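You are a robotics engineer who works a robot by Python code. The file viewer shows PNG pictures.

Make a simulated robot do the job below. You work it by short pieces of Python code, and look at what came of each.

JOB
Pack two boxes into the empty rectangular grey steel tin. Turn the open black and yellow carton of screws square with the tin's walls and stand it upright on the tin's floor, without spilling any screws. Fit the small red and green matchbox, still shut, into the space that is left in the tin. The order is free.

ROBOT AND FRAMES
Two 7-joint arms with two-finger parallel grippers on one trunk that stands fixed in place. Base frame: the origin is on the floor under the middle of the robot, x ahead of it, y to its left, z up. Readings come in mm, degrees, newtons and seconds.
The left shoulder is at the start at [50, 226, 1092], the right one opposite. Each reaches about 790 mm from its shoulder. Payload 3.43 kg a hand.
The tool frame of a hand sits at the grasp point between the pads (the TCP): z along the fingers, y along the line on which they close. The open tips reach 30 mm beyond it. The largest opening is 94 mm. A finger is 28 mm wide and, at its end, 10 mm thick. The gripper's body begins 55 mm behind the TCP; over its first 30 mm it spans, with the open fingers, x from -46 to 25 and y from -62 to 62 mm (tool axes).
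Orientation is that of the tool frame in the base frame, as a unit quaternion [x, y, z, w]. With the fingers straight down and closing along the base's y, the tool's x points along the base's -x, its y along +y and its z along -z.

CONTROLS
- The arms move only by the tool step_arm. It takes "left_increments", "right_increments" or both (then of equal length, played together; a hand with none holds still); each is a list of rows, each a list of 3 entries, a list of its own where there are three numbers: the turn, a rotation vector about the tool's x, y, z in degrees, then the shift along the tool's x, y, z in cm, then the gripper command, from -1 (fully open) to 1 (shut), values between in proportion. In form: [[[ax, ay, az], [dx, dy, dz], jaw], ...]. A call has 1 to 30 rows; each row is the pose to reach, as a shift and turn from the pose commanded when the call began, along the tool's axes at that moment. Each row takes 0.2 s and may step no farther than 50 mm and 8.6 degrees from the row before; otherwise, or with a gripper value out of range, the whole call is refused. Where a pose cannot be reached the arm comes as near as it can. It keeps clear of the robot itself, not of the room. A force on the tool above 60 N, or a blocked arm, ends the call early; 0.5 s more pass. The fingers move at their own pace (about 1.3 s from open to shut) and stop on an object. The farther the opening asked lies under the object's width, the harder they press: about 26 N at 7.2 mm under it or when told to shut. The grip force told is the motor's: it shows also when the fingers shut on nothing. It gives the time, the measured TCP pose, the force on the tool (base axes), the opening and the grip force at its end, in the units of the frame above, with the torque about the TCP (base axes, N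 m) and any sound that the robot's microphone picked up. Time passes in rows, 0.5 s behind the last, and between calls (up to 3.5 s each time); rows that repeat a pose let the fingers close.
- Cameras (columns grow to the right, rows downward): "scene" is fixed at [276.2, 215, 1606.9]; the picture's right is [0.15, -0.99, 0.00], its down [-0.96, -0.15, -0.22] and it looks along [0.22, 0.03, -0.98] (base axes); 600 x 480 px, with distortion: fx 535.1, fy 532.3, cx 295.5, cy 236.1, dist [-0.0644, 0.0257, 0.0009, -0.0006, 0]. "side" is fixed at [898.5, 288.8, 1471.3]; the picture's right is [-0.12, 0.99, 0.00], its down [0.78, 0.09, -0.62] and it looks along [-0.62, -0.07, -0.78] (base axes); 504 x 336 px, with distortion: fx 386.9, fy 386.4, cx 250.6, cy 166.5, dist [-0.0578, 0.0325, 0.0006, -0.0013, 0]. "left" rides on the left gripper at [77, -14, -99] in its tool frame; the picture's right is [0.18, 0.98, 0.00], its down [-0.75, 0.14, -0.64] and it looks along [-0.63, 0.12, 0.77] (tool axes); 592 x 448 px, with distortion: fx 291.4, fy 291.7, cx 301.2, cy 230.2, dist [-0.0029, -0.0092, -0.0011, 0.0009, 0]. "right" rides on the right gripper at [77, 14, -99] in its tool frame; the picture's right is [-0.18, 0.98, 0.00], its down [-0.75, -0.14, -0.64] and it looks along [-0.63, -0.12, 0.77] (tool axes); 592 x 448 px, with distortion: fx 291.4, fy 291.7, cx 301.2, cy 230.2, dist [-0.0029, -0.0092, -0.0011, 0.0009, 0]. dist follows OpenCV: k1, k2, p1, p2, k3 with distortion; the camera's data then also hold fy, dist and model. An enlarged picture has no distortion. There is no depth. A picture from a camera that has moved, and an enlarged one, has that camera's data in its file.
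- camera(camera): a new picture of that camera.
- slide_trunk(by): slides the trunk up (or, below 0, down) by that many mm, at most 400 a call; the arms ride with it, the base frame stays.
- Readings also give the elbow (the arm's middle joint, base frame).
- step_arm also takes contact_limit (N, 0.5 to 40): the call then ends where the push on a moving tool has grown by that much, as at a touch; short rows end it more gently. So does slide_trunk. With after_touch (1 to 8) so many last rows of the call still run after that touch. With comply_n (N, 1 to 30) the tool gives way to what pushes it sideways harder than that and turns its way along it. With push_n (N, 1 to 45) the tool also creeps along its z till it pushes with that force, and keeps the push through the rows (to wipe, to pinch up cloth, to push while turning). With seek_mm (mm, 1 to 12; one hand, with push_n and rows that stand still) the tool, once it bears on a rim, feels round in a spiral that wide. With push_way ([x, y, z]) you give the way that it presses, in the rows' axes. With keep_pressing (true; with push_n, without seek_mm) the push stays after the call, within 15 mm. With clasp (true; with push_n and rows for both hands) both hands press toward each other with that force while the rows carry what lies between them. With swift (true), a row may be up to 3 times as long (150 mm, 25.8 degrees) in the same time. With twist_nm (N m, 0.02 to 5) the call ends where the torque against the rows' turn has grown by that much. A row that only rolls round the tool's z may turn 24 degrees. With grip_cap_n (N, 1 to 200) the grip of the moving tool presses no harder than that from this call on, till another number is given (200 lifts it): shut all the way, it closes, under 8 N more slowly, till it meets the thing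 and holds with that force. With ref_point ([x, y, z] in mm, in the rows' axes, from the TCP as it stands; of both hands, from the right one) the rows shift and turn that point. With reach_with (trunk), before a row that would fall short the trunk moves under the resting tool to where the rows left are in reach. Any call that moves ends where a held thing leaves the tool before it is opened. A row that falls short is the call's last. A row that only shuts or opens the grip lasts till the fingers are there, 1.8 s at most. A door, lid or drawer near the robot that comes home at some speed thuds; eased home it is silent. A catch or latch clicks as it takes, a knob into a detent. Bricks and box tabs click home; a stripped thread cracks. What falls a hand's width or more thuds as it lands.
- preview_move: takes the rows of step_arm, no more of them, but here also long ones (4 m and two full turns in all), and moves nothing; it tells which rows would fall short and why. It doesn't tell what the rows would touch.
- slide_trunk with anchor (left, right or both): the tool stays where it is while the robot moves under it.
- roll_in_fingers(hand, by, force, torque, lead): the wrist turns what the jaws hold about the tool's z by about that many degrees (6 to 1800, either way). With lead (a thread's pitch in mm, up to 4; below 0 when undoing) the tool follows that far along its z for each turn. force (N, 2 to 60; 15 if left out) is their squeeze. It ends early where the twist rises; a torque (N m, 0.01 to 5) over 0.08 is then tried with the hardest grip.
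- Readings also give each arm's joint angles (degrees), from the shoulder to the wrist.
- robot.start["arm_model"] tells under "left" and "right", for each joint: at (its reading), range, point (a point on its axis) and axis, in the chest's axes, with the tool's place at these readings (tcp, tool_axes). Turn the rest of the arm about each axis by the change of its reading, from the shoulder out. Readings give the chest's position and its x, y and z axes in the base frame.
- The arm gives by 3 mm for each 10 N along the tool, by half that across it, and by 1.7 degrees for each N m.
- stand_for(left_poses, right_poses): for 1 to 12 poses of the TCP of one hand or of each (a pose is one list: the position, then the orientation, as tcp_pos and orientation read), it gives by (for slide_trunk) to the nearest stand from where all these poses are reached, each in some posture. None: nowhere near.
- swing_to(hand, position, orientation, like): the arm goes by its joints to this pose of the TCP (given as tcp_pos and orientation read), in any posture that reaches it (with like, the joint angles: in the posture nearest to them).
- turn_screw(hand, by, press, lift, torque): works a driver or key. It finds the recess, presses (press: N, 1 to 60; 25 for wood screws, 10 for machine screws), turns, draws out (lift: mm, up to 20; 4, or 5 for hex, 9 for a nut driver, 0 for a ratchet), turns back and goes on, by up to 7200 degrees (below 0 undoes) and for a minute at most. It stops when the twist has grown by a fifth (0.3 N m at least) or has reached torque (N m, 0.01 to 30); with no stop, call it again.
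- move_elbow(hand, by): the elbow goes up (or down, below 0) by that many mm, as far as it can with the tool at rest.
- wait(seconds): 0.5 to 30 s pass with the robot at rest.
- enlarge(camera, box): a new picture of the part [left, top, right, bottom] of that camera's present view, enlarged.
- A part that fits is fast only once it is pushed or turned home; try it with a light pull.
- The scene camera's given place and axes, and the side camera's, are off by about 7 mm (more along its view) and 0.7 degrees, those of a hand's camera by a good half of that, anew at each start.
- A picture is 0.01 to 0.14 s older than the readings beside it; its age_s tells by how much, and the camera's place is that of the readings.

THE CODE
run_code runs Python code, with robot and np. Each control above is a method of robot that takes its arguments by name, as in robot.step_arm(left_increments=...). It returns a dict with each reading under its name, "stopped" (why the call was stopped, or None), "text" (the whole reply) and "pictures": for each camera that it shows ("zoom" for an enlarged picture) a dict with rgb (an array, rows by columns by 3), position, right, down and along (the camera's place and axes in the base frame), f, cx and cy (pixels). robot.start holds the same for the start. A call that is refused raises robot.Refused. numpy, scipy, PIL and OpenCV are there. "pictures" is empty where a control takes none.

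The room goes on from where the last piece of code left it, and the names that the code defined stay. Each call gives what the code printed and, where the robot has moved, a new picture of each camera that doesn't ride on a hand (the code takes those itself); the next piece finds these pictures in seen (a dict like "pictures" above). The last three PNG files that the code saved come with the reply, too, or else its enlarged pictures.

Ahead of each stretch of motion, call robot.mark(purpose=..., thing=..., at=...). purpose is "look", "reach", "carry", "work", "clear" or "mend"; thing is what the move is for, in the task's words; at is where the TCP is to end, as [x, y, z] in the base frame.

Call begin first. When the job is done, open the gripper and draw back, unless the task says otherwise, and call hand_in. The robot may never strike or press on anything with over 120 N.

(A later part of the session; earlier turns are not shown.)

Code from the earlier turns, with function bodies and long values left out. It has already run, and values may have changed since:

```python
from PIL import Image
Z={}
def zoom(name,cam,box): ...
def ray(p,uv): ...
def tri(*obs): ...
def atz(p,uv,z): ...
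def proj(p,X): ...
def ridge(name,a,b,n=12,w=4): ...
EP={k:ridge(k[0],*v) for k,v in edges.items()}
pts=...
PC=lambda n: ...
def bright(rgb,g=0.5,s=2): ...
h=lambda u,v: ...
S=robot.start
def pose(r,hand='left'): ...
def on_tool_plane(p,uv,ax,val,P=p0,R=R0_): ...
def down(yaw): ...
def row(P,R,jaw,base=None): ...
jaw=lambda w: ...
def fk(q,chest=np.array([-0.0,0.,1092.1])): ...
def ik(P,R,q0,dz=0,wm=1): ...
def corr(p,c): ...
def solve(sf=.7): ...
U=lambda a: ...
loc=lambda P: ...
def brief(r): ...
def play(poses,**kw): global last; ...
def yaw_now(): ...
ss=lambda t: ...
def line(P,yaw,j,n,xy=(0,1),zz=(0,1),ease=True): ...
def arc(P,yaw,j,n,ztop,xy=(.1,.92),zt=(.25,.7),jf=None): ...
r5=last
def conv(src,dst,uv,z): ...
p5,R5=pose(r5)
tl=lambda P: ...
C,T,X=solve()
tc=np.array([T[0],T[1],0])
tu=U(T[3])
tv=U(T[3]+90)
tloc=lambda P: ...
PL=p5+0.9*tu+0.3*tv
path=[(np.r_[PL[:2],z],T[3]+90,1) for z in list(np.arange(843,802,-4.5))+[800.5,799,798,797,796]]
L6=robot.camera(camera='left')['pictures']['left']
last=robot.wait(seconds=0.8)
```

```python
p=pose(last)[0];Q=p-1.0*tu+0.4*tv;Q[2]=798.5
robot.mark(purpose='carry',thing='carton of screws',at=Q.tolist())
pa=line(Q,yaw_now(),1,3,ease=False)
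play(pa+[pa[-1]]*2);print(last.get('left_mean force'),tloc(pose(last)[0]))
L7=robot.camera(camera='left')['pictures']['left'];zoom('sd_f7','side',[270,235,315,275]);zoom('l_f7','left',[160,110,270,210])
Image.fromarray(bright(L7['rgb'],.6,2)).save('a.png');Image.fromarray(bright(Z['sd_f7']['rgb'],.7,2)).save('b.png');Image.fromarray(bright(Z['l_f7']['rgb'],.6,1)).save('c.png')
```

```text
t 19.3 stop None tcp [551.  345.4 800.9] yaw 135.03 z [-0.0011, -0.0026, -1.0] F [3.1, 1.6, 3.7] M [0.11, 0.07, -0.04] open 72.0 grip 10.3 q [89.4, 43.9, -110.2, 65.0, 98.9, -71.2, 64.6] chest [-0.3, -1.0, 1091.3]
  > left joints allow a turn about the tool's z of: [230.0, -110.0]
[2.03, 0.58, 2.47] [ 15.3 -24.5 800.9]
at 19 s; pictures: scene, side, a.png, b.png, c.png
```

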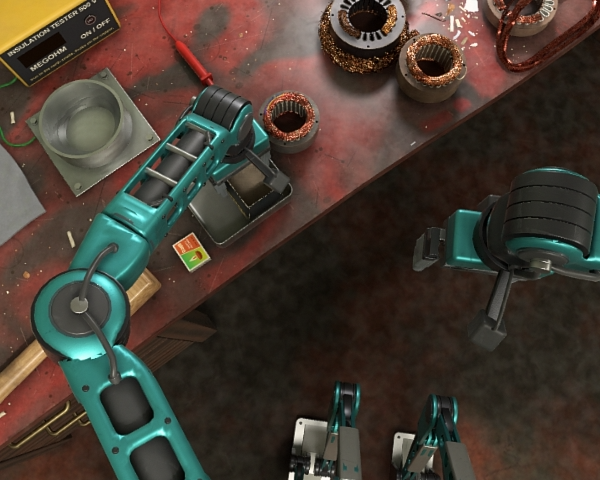

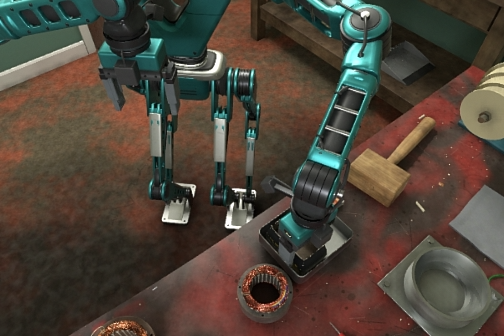

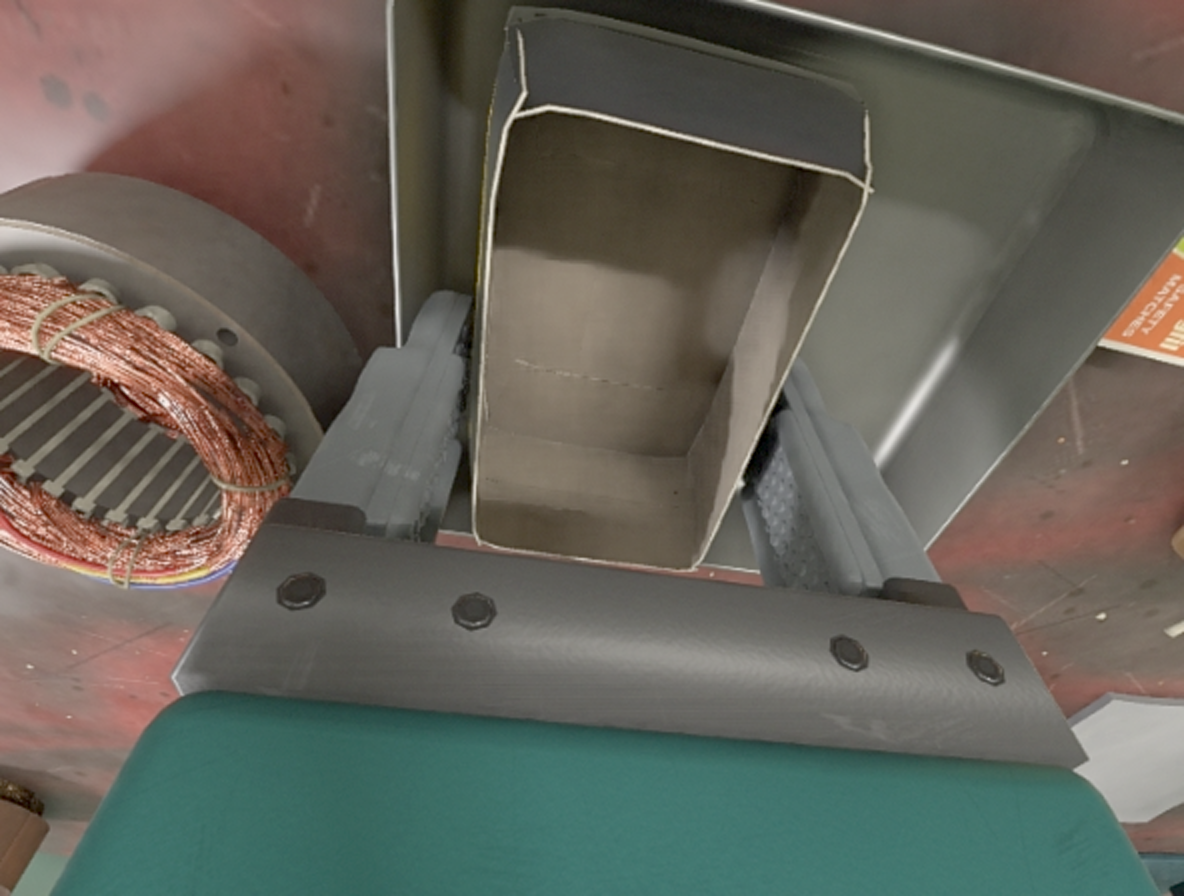

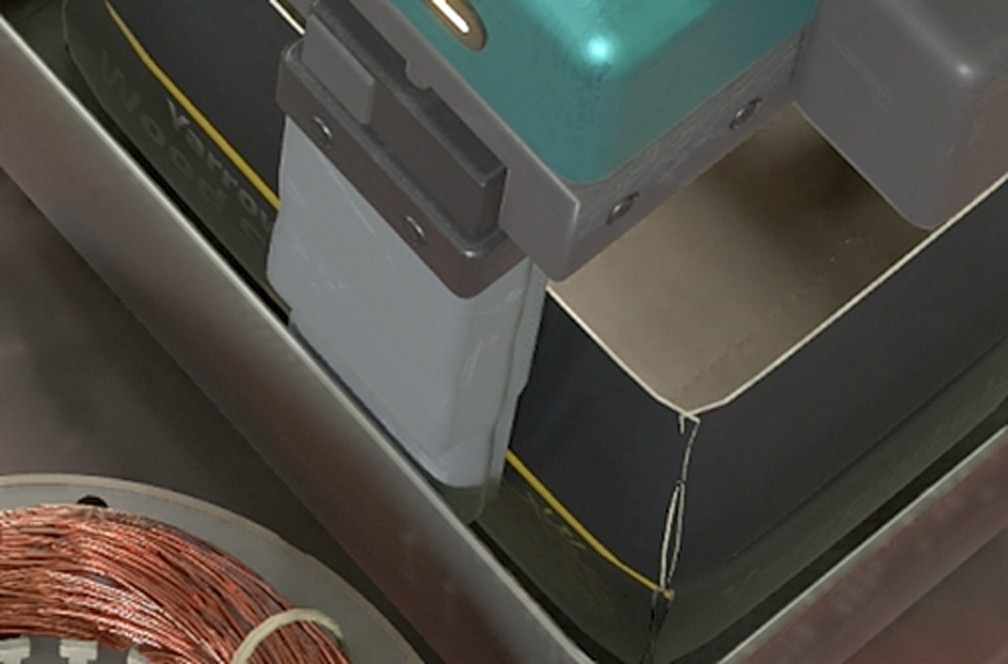

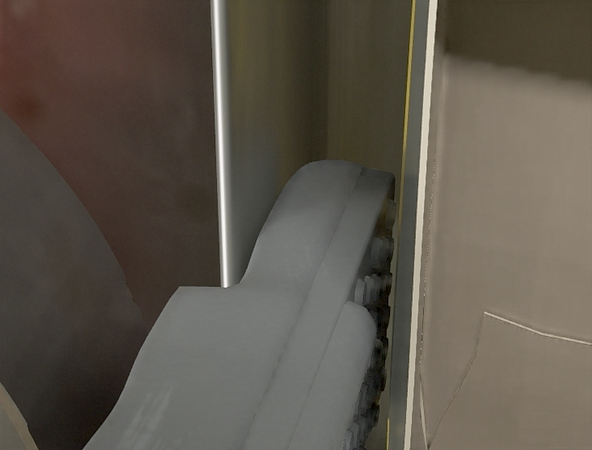

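```python
print('mallet',tri((corr(S['pictures']['side'],C['sd']),(347,174)),(PC('l_mallet'),(120,244))))
mc=sum(X[k] for k in ['M1','M2','M3','M4'])/4;d=X['M1']-X['M2']+X['M4']-X['M3'];yawm=np.degrees(np.arctan2(d[1],d[0]));print(mc,yawm,np.linalg.norm(d)/2,tloc(mc))
p=pose(last)[0];y=yaw_now();j=jaw(75.5)
robot.mark(purpose='clear',thing='carton of screws',at=(p+[0,0,48]).tolist())
play([(p,y,j)]+[(p+tv*a+[0,0,b],y,j) for a,b in [(.4,3),(.7,8),(1.2,16),(2,27),(2.5,39),(2.5,50)]]);print(tloc(pose(last)[0]))
zoom('l_8','left',[130,0,592,290]);r8=last
if not last['stopped'] and abs(last['left_force'][2])<1.8:
    robot.mark(purpose='reach',thing='matchbox',at=[mc[0],mc[1],783])
    path=arc([mc[0],mc[1],828],yawm,jaw(66),19,866,xy=(.04,.95),zt=(.2,.65),jf=lambda t,q:j if t<.25 else jaw(66))
    print(robot.preview_move(left_increments=[row(p,down(y),j,pose(last)) for p,y,j in path])['text'])
    play(path);r9=last
    zoom('l_m9','left',[200,60,420,230])
    Image.fromarray(bright(Z['l_m9']['rgb'],.8,2)).save('b.png')
Image.fromarray(bright(Z['l_8']['rgb'],.6,2)).save('a.png')
```

```text
mallet (array([364. , 446.1, 788.5]), [np.float64(6.776068070662905), np.float64(6.77606807066297)])
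[415.9 404.4 764.7] 43.35755754612928 50.67637125741166 [-38.4 112.8 764.7]
t 21.5 stop None tcp [548.6 347.  849.7] yaw 135.03 z [0.0018, 0.0008, -1.0] F [0.5, -0.6, -0.2] M [0.0, -0.01, -0.01] open 74.9 grip 0.1 q [94.3, 46.2, -108.2, 68.8, 98.3, -77.1, 66.1] chest [-0.3, -0.9, 1091.3]
  > left joints allow a turn about the tool's z of: [230.0, -100.0]
[ 14.7 -21.7 849.7]
every row is in reach
t 25.5 stop None tcp [415.6 404.6 826.2] yaw 43.33 z [-0.0008, -0.0018, -1.0] F [-0.2, 1.7, 0.7] M [0.0, 0.01, 0.0] open 65.7 grip 0.2 q [95.6, 73.9, -110.6, 100.2, 89.0, -74.7, -20.4] chest [-0.1, -0.9, 1091.4]
  > left joints allow a turn about the tool's z of: [150.0, -190.0]
at 26 s; pictures: scene, side, b.png, a.png
```

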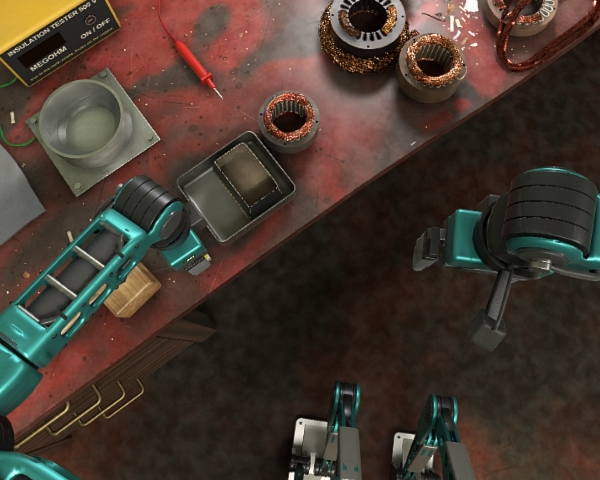

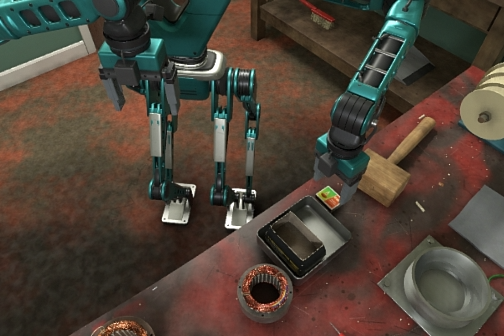

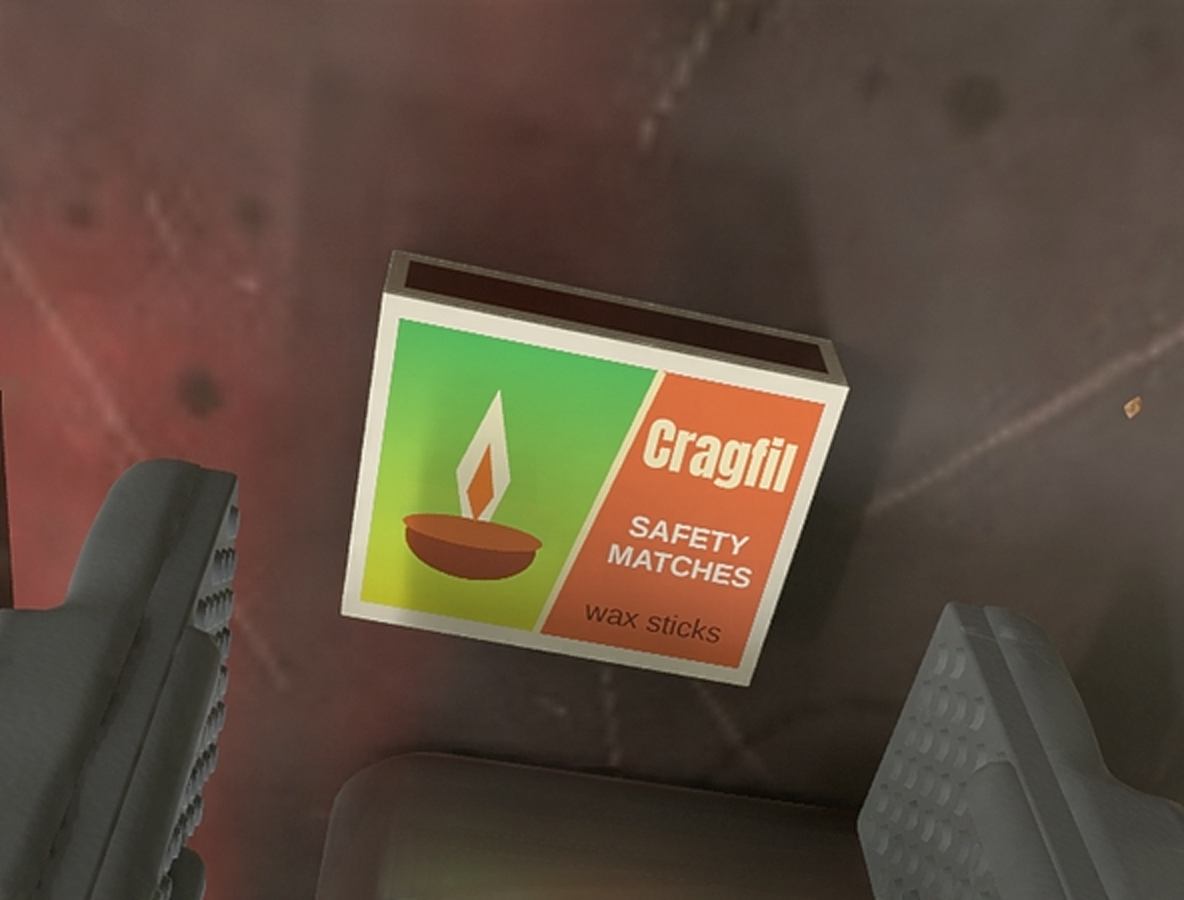

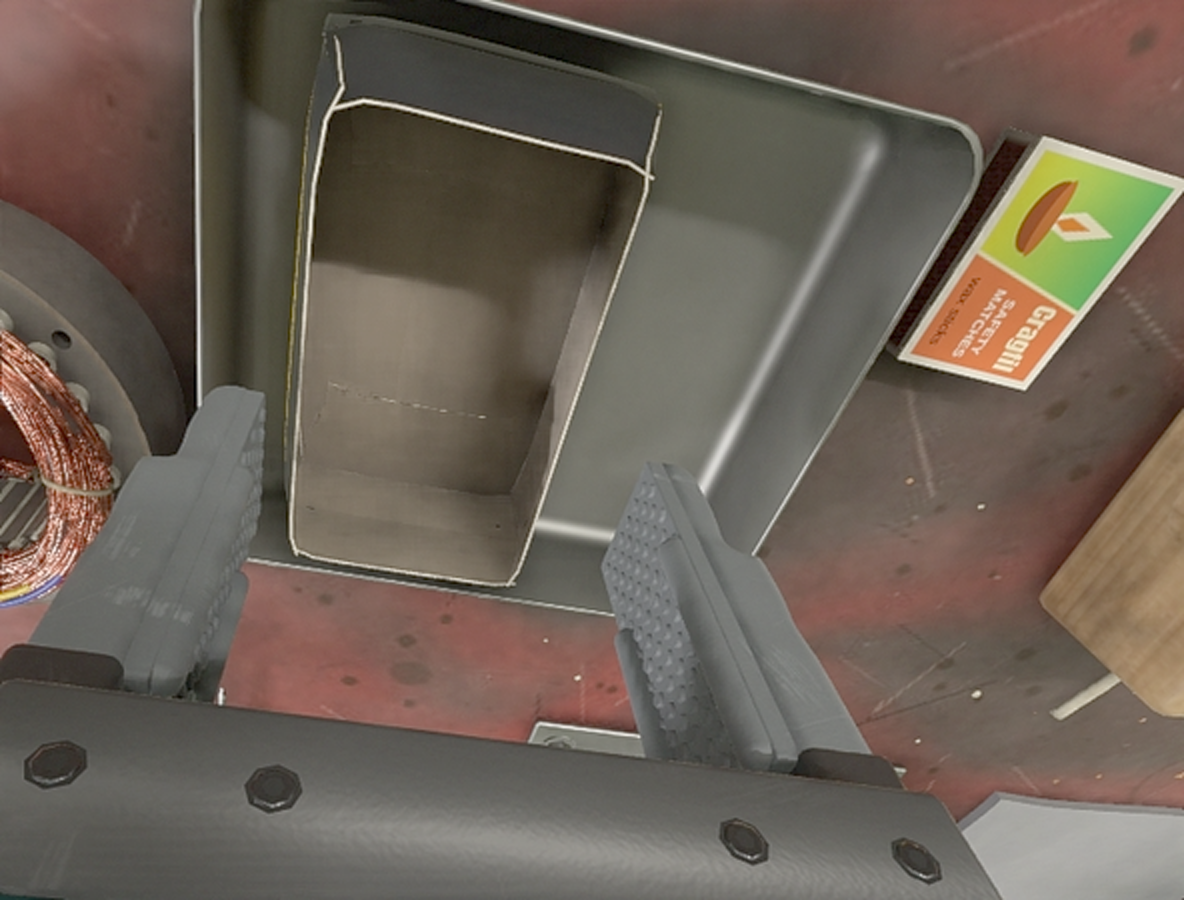

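```python
for k,uv in {'M3':(383,292),'M4':(850,387),'M1':(749,686),'M2':(340,614),'M3b':(394,250),'M4b':(833,341),'o1':(1133,407)}.items(): pts[k].append(('l_m9',h(*uv)))
C,T,X=solve()
mc=sum(X[k] for k in ['M1','M2','M3','M4'])/4;d=X['M1']-X['M2']+X['M4']-X['M3'];yawm=np.degrees(np.arctan2(d[1],d[0]));print(mc,yawm,[X[k] for k in ('M3b','M4b','o1')])
p9,R9=pose(r9)
for k in ['M1','M2','M3','M4']: print(k,R9.inv().apply(atz(PC('l_m9'),pts[k][-1][1],mc[2])-p9))
for e,a,b in [('right',(196,30),(199,380)),('near',(520,4),(940,117)),('left',(960,215),(765,535)),('far',(255,561),(600,611))]:
    E=ridge('l_8',h(*a),h(*b),n=5);print(e,[np.round(tloc(atz(PC('l_8'),uv,T[2]))[:2],1).tolist() for uv in E])
for uv in [(333,108),(648,174),(511,584),(295,552)]: print('carton',tloc(atz(PC('l_8'),h(*uv),X['A'][2]+5.4)))
zoom('sc_9','scene',[165,105,325,252]);zoom('sd_9','side',[235,185,365,300])
```

```text
cost 62.989453455169844 479 3.9754159961996156
sc [0.58, 0.55, 8.68, -0.03, -0.14, 0.59, 0.55]
sd [-2.38, 7.34, -4.4, 0.12, -0.01, 0.35, -0.15]
l [-5.39, 0.01, -1.9, -0.47, 0.69, -0.15, -0.29]
r [3.18, 0.82, 3.16, -0.0, 0.07, -0.04, 0.18]
tin [523.4 352.6 789.6  44.9  74.1  64.1 749.1] [0.2 0.2 0.6 0.2 0.1 0.1 0.7]
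[416.  405.6 763.5] 43.25425772633162 [array([384.5, 402.4, 749.1]), array([421.3, 437.2, 749.5]), array([449.1, 462.5, 749.9])]
M1 [-18.7  26.7  62.6]
M2 [-18.5 -24.2  62.7]
M3 [ 20.2 -24.   62.7]
M4 [20.  26.8 62.6]
right [[-46.0, -79.6], [-34.2, -79.7], [-20.9, -79.9], [-5.9, -79.7], [11.5, -80.1]]
near [[-61.8, -22.1], [-61.8, -5.0], [-61.8, 12.7], [-61.7, 31.1], [-61.7, 50.2]]
left [[-45.1, 68.1], [-30.7, 68.0], [-14.3, 67.9], [4.4, 67.8], [25.9, 67.7]]
far [[65.4, -61.0], [65.5, -39.6], [65.7, -17.6], [65.8, 5.1], [65.9, 28.4]]
carton [-44.3 -53.7 808.6]
carton [-45.2  -0.5 808.6]
carton [ 45.7  -0.2 808.6]
carton [ 45.8 -53.5 808.6]
at 26 s; pictures: 083_zoom.png, 084_zoom.png
```

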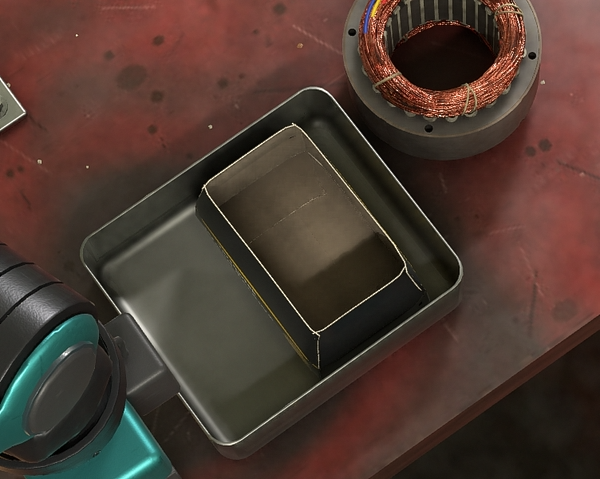

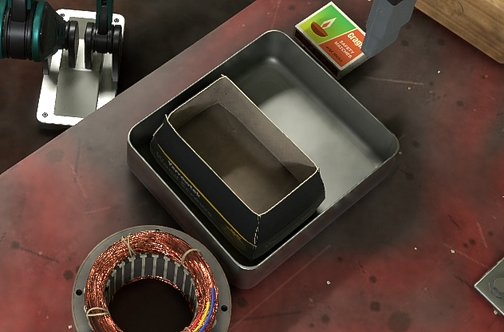

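```python
G2=p9+R9.apply([0.75,1.3,62.7]);G2[2]=782.8
robot.mark(purpose='reach',thing='matchbox',at=G2.tolist())
play(line(G2,yawm,jaw(66),8,xy=(0,.4),ease=False),contact_limit=5)
if not last['stopped']: play([(pose(last)[0],yaw_now(),1)],grip_cap_n=6)
r10=last
zoom('l_m10','left',[200,60,440,250]);zoom('sd_m10','side',[300,165,365,220])
Image.fromarray(bright(Z['l_m10']['rgb'],.7,2)).save('a.png');Image.fromarray(bright(Z['sd_m10']['rgb'],.7,2)).save('b.png')
```

```text
t 27.7 stop None tcp [415.  407.3 783.5] yaw 43.33 z [-0.0008, -0.0018, -1.0] F [-0.9, -0.1, 0.2] M [0.0, -0.01, 0.05] open 65.7 grip 0.0 q [89.8, 71.8, -111.9, 97.2, 87.2, -68.2, -20.5] chest [-0.2, -0.9, 1091.4]
  > left joints allow a turn about the tool's z of: [150.0, -190.0]
t 28.8 stop None tcp [416.  405.4 783. ] yaw 43.48 z [-0.0013, 0.0071, -1.0] F [0.3, 0.1, -0.2] M [0.02, 0.0, -0.01] open 50.9 grip 0.5 q [91.6, 71.3, -114.1, 97.5, 87.2, -67.8, -19.8] chest [-0.2, -0.9, 1091.1]
  > left joints allow a turn about the tool's z of: [150.0, -190.0]
at 29 s; pictures: scene, side, a.png, b.png
```

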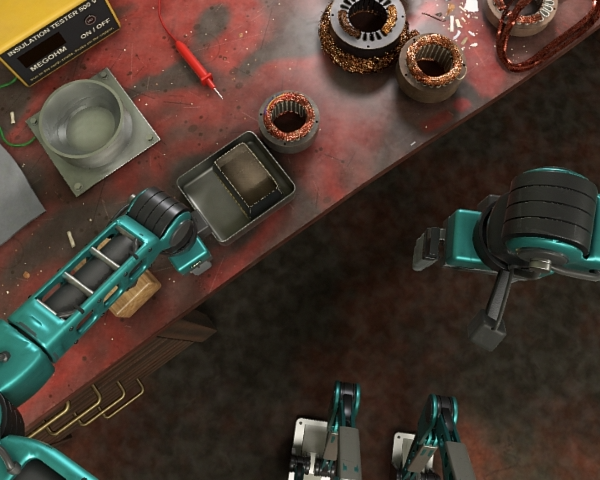

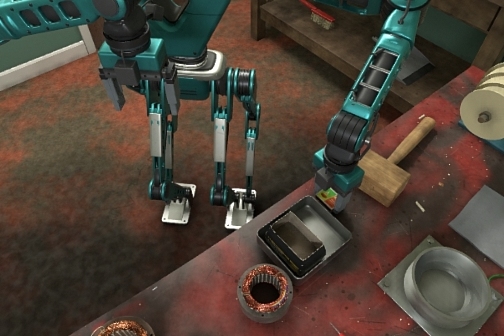

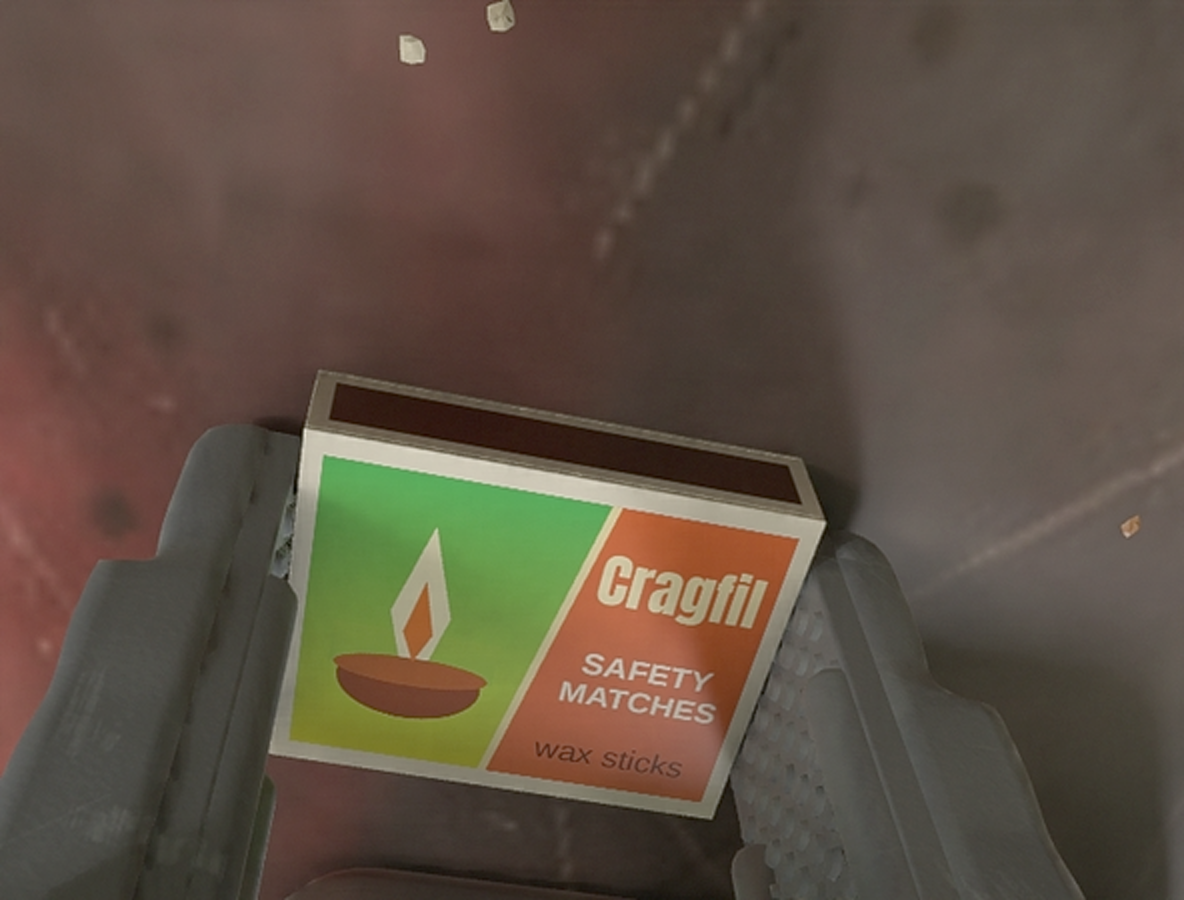

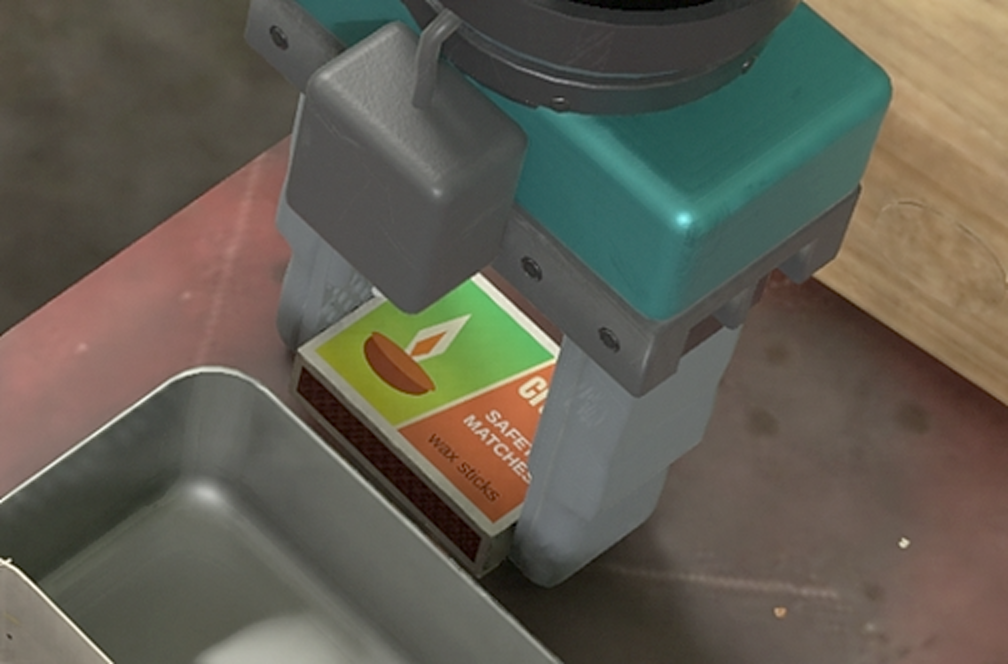

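```python
rr=robot.camera(camera='left')
if 'left_grasp_force' not in rr: rr=robot.wait(seconds=0.5)
last=rr;brief(last)
PM=tc+2*tu+38*tv;PM[2]=788
if last['left_grasp_force']>3:
    robot.mark(purpose='carry',thing='matchbox',at=PM.tolist())
    path=arc([PM[0],PM[1],829],45,1,16,842,xy=(.26,.95),zt=(.42,.72))
    for p,y,j in path: print(tloc(p),end=' ')
    play(path);r11=last;print(tloc(pose(last)[0]))
    zoom('l_m11','left',[130,20,500,290]);zoom('sd_m11','side',[250,170,370,290])
    Image.fromarray(bright(Z['l_m11']['rgb'],.7,2)).save('a.png');Image.fromarray(bright(Z['sd_m11']['rgb'],.7,2)).save('b.png')
```

```text
t 29.4 stop None tcp [416.  405.4 783. ] yaw 43.48 z [-0.0039, 0.006, -1.0] F [0.5, -0.4, 0.2] M [-0.03, -0.03, -0.04] open 50.9 grip 7.1 q [91.6, 71.3, -114.1, 97.5, 87.2, -67.8, -19.8] chest [-0.2, -0.9, 1091.1]
[-37.6 113.4 786.5] [-37.6 113.4 795.6] [-37.6 113.4 807.8] [-37.6 113.4 820.8] [-37.  112.2 832.4] [-34.7 107.8 840.1] [-31.1 101.  842. ] [-26.6  92.4 842. ] [-21.5  82.6 842. ] [-16.1  72.4 842. ] [-10.8  62.4 842. ] [ -6.1  53.3 841.6] [ -2.1  45.8 838.7] [  0.7  40.5 834.5] [  2.   38.1 830.7] [  2.  38. 829.] t 32.8 stop None tcp [497.1 380.6 830.8] yaw 45.08 z [0.0037, -0.0015, -1.0] F [0.1, -0.1, -0.4] M [0.0, 0.02, 0.01] open 50.9 grip 7.0 q [93.4, 58.1, -108.6, 81.9, 94.1, -74.4, -21.9] chest [-0.0, 0.3, 1092.3]
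  > left joints allow a turn about the tool's z of: [150.0, -190.0]
[  2.1  38.5 830.8]
at 33 s; pictures: scene, side, a.png, b.png
```

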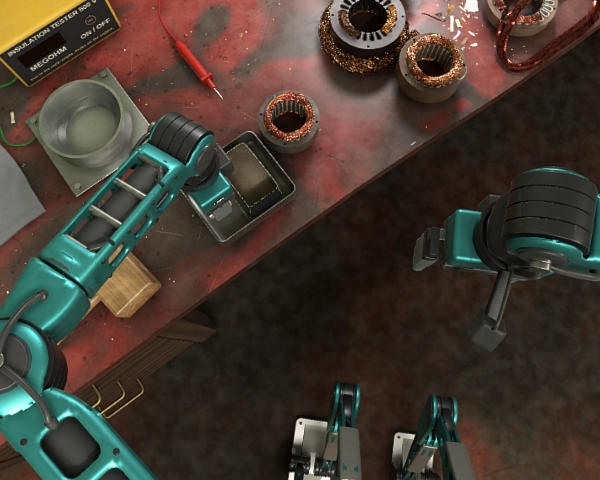

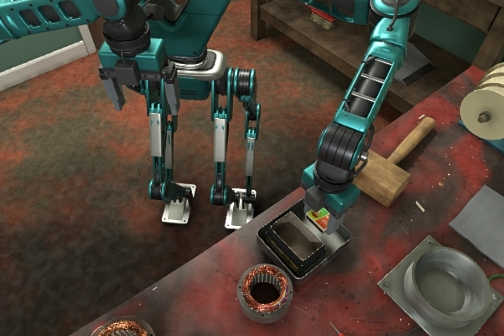

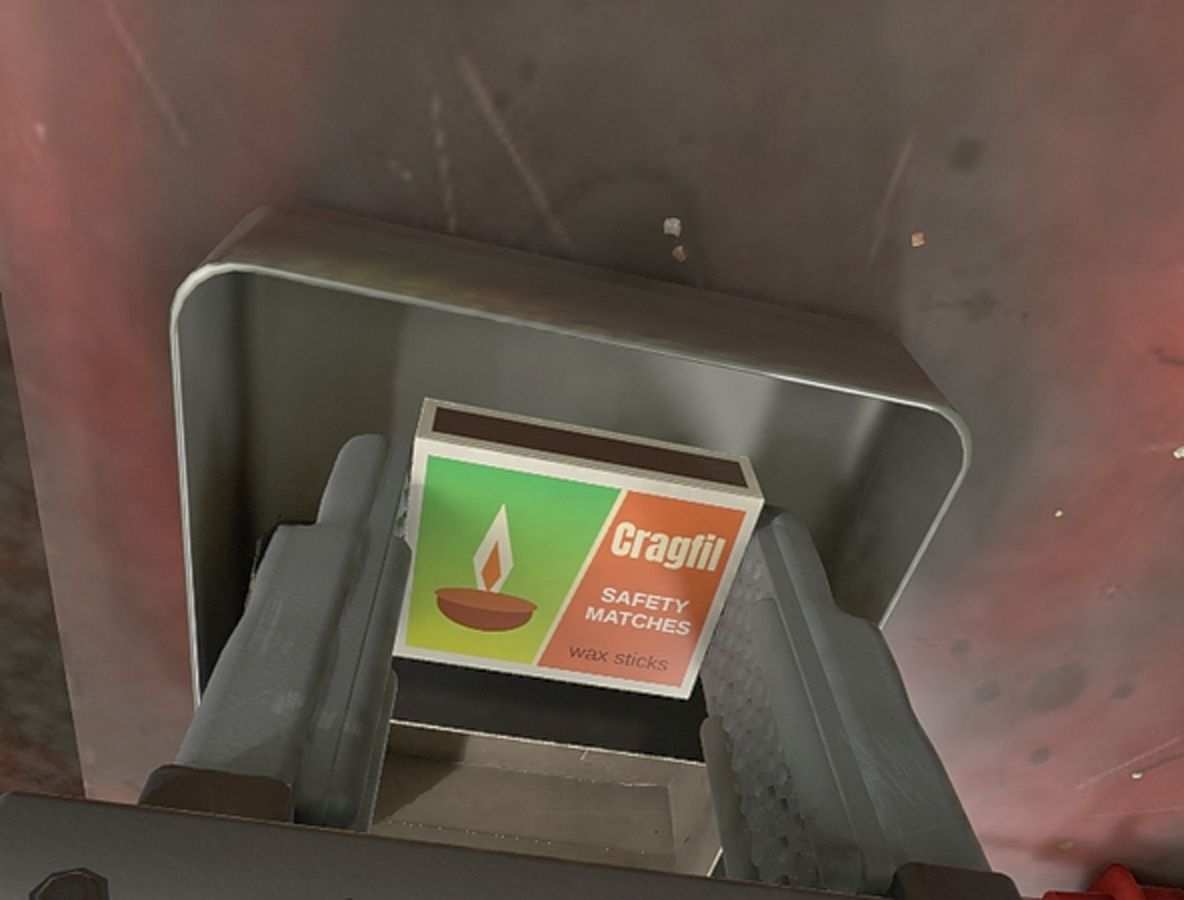

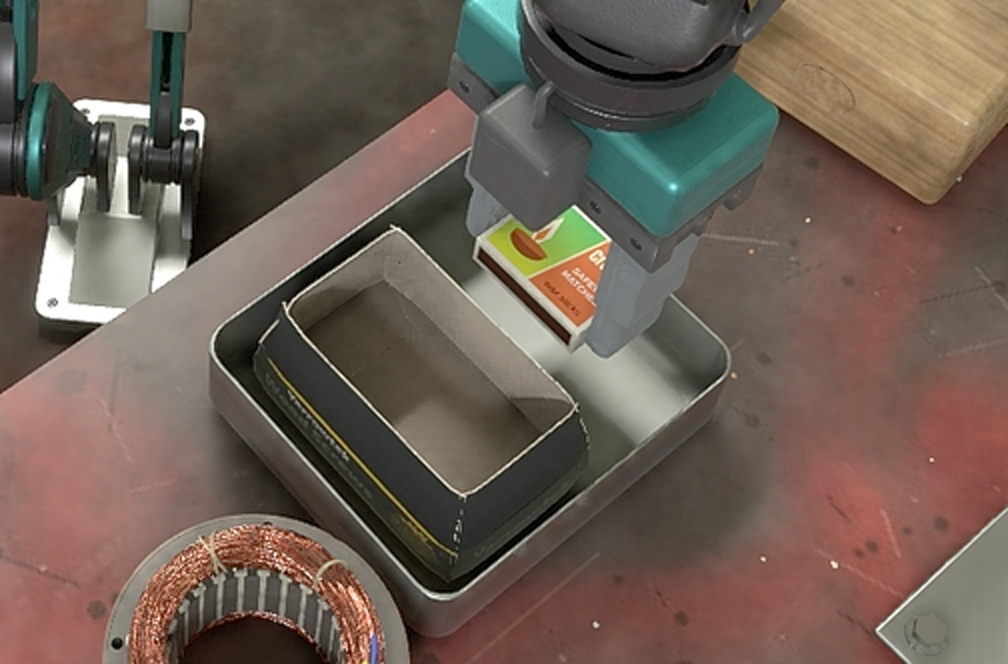

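```python
P=PC('l_m11');p=pose(last)[0]
wall=[tloc(atz(P,h(*uv),T[2])) for uv in [(400,298),(800,382)]];rim=[tloc(atz(P,h(*uv),808.6)) for uv in [(400,722),(700,762)]]
box=[tloc(atz(P,h(*uv),p[2]-19.5)) for uv in [(415,436),(765,499),(689,698),(392,656)]]
print(wall,rim,box)
g1=wall[0][1]-1-box[0][1];g2=box[2][1]-rim[0][1]-9;print(g1,g2)
if min(g1,g2)>5:
    PM=p+tv*(g1-g2)/2;PM[2]=788
    robot.mark(purpose='carry',thing='matchbox',at=PM.tolist())
    play([(np.r_[PM[:2],z],45,1) for z in list(np.arange(826.5,793,-4.6))+[791.5,790,789,788,787,786,785]],contact_limit=2.5);print(tloc(pose(last)[0]))
    zoom('l_m12','left',[130,20,500,290]);zoom('sd_m12','side',[250,170,370,290])
    Image.fromarray(bright(Z['l_m12']['rgb'],.7,2)).save('a.png');Image.fromarray(bright(Z['sd_m12']['rgb'],.7,2)).save('b.png')
```

```text
[array([-27.4,  70. , 789.6]), array([ 34.3,  69.3, 789.6])] [array([-19.3,   4.4, 808.6]), array([ 35.6,   4.6, 808.6])] [array([-22. ,  59.8, 811.3]), array([ 27.8,  59.7, 811.3]), array([ 28.1,  21.5, 811.3]), array([-21.8,  21.2, 811.3])]
9.251960803303866 8.069934290402582
t 36.1 stop stopped in row 14 (left hand): the force on the tool changed by as much as was asked; the commanded pose now lies on the row's line, as far along as the tool got tcp [496.3 381.3 787.5] yaw 45.08 z [0.0037, -0.0015, -1.0] F [-0.9, 0.9, 0.4] M [0.01, -0.01, -0.03] open 50.9 grip 7.2 q [89.0, 56.2, -110.6, 79.2, 93.6, -68.6, -22.5] chest [-0.0, 0.3, 1092.7]
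  > left joints allow a turn about the tool's z of: [150.0, -190.0]
  > stopped in row 14 (left hand): the force on the tool changed by as much as was asked; the commanded pose now lies on the row's line, as far along as the tool got
[  2.   39.6 787.5]
at 36 s; pictures: scene, side, a.png, b.png
```

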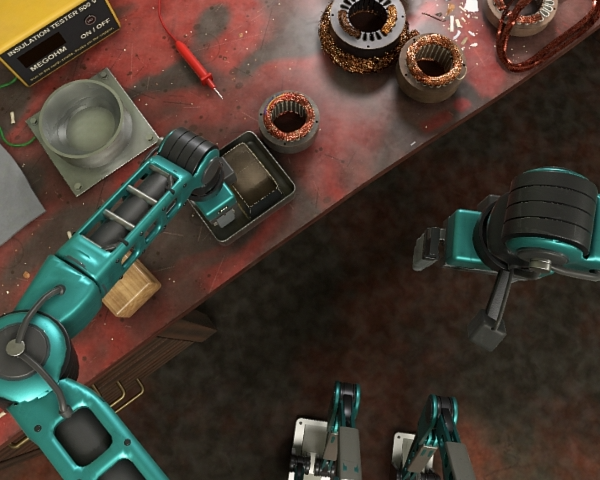

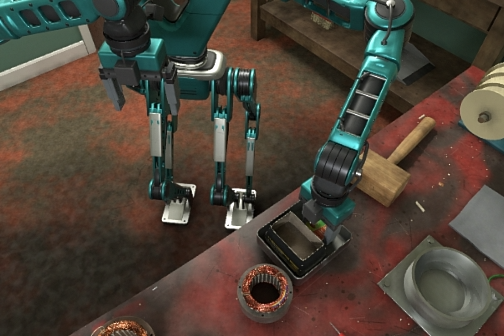

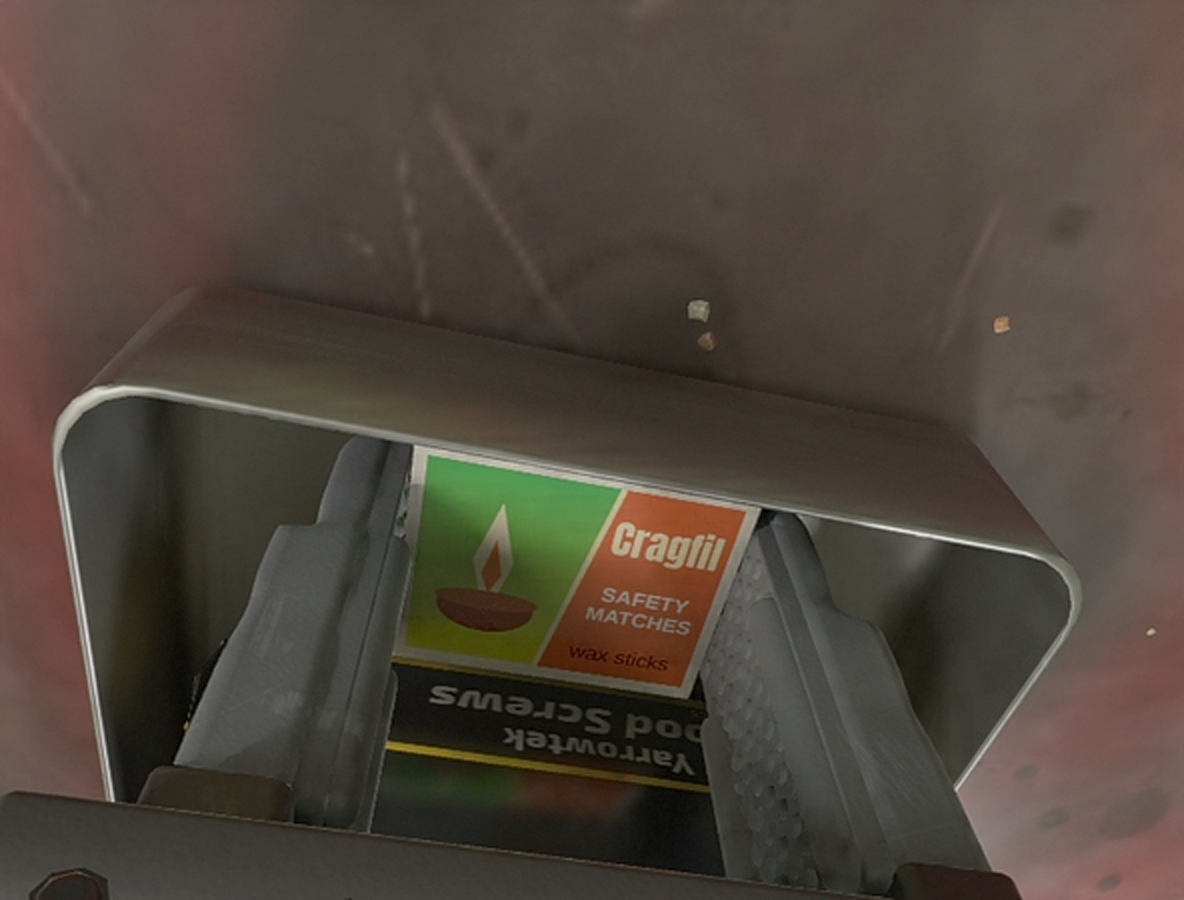

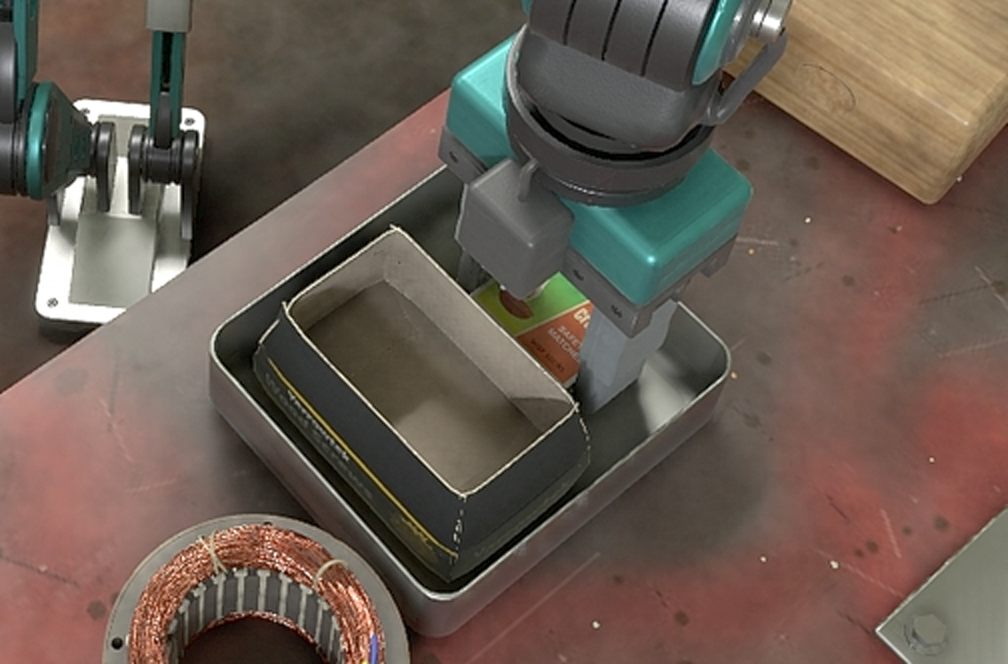

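```python
p=pose(last)[0];y=yaw_now();E=np.array([400,420,950.])
robot.mark(purpose='clear',thing='matchbox',at=E.tolist())
path=[(p,y,jaw(64))]+[(q,yy,jaw(64) if q[2]<850 else -1) for q,yy,_ in line(E,y,0,13,xy=(.42,1))]
play(path)
zoom('sc_end','scene',[165,105,325,252]);zoom('sd_end','side',[235,185,365,300]);zoom('l_end','left',[200,110,400,280])
```

```text
t 39.2 stop None tcp [400.8 420.4 948.7] yaw 45.08 z [-0.0026, -0.0011, -1.0] F [-0.6, -0.5, 0.0] M [0.01, -0.02, 0.01] open 93.7 grip 0.0 q [108.9, 78.9, -103.1, 102.9, 94.9, -94.6, -21.2] chest [-0.8, -0.4, 1093.8]
  > left joints allow a turn about the tool's z of: [150.0, -190.0]
at 39 s; pictures: scene, side, 101_zoom.png, 102_zoom.png, 103_zoom.png
```

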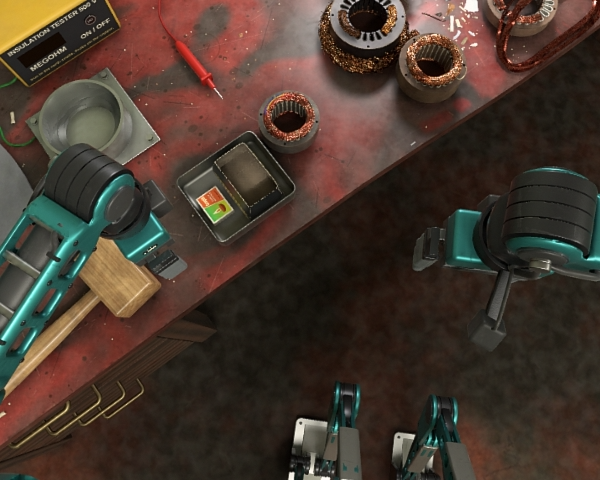

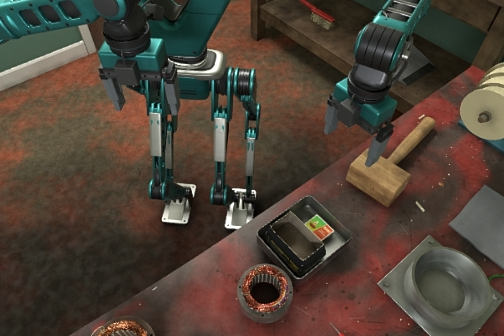

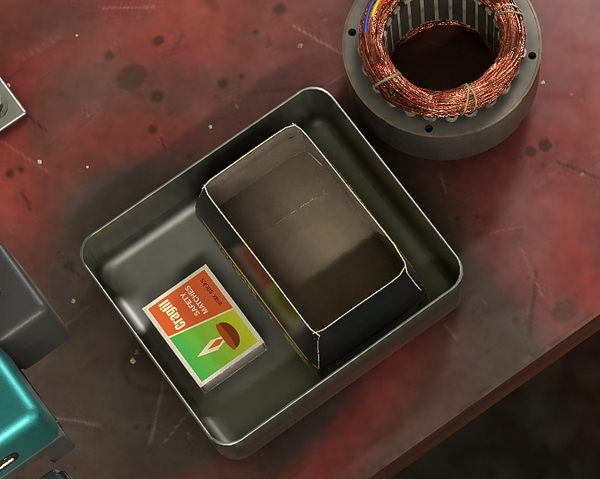

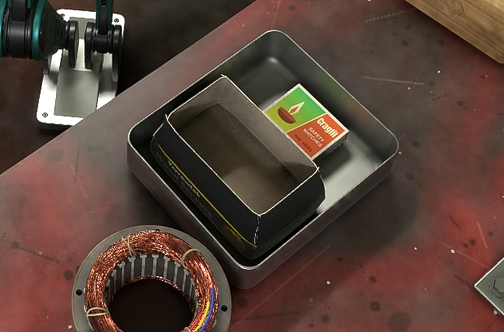

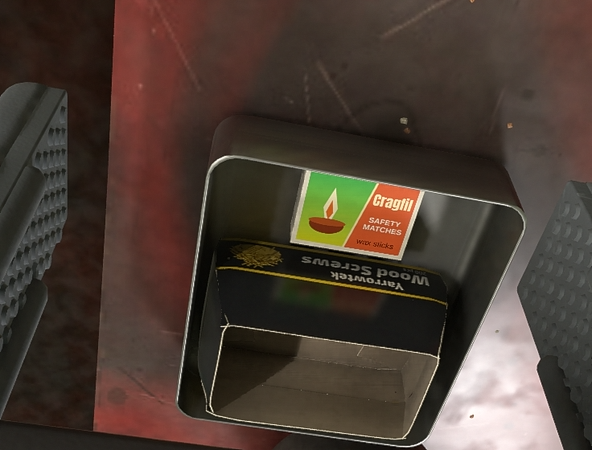

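Request:
hand_in()

```text
Handed in.
```

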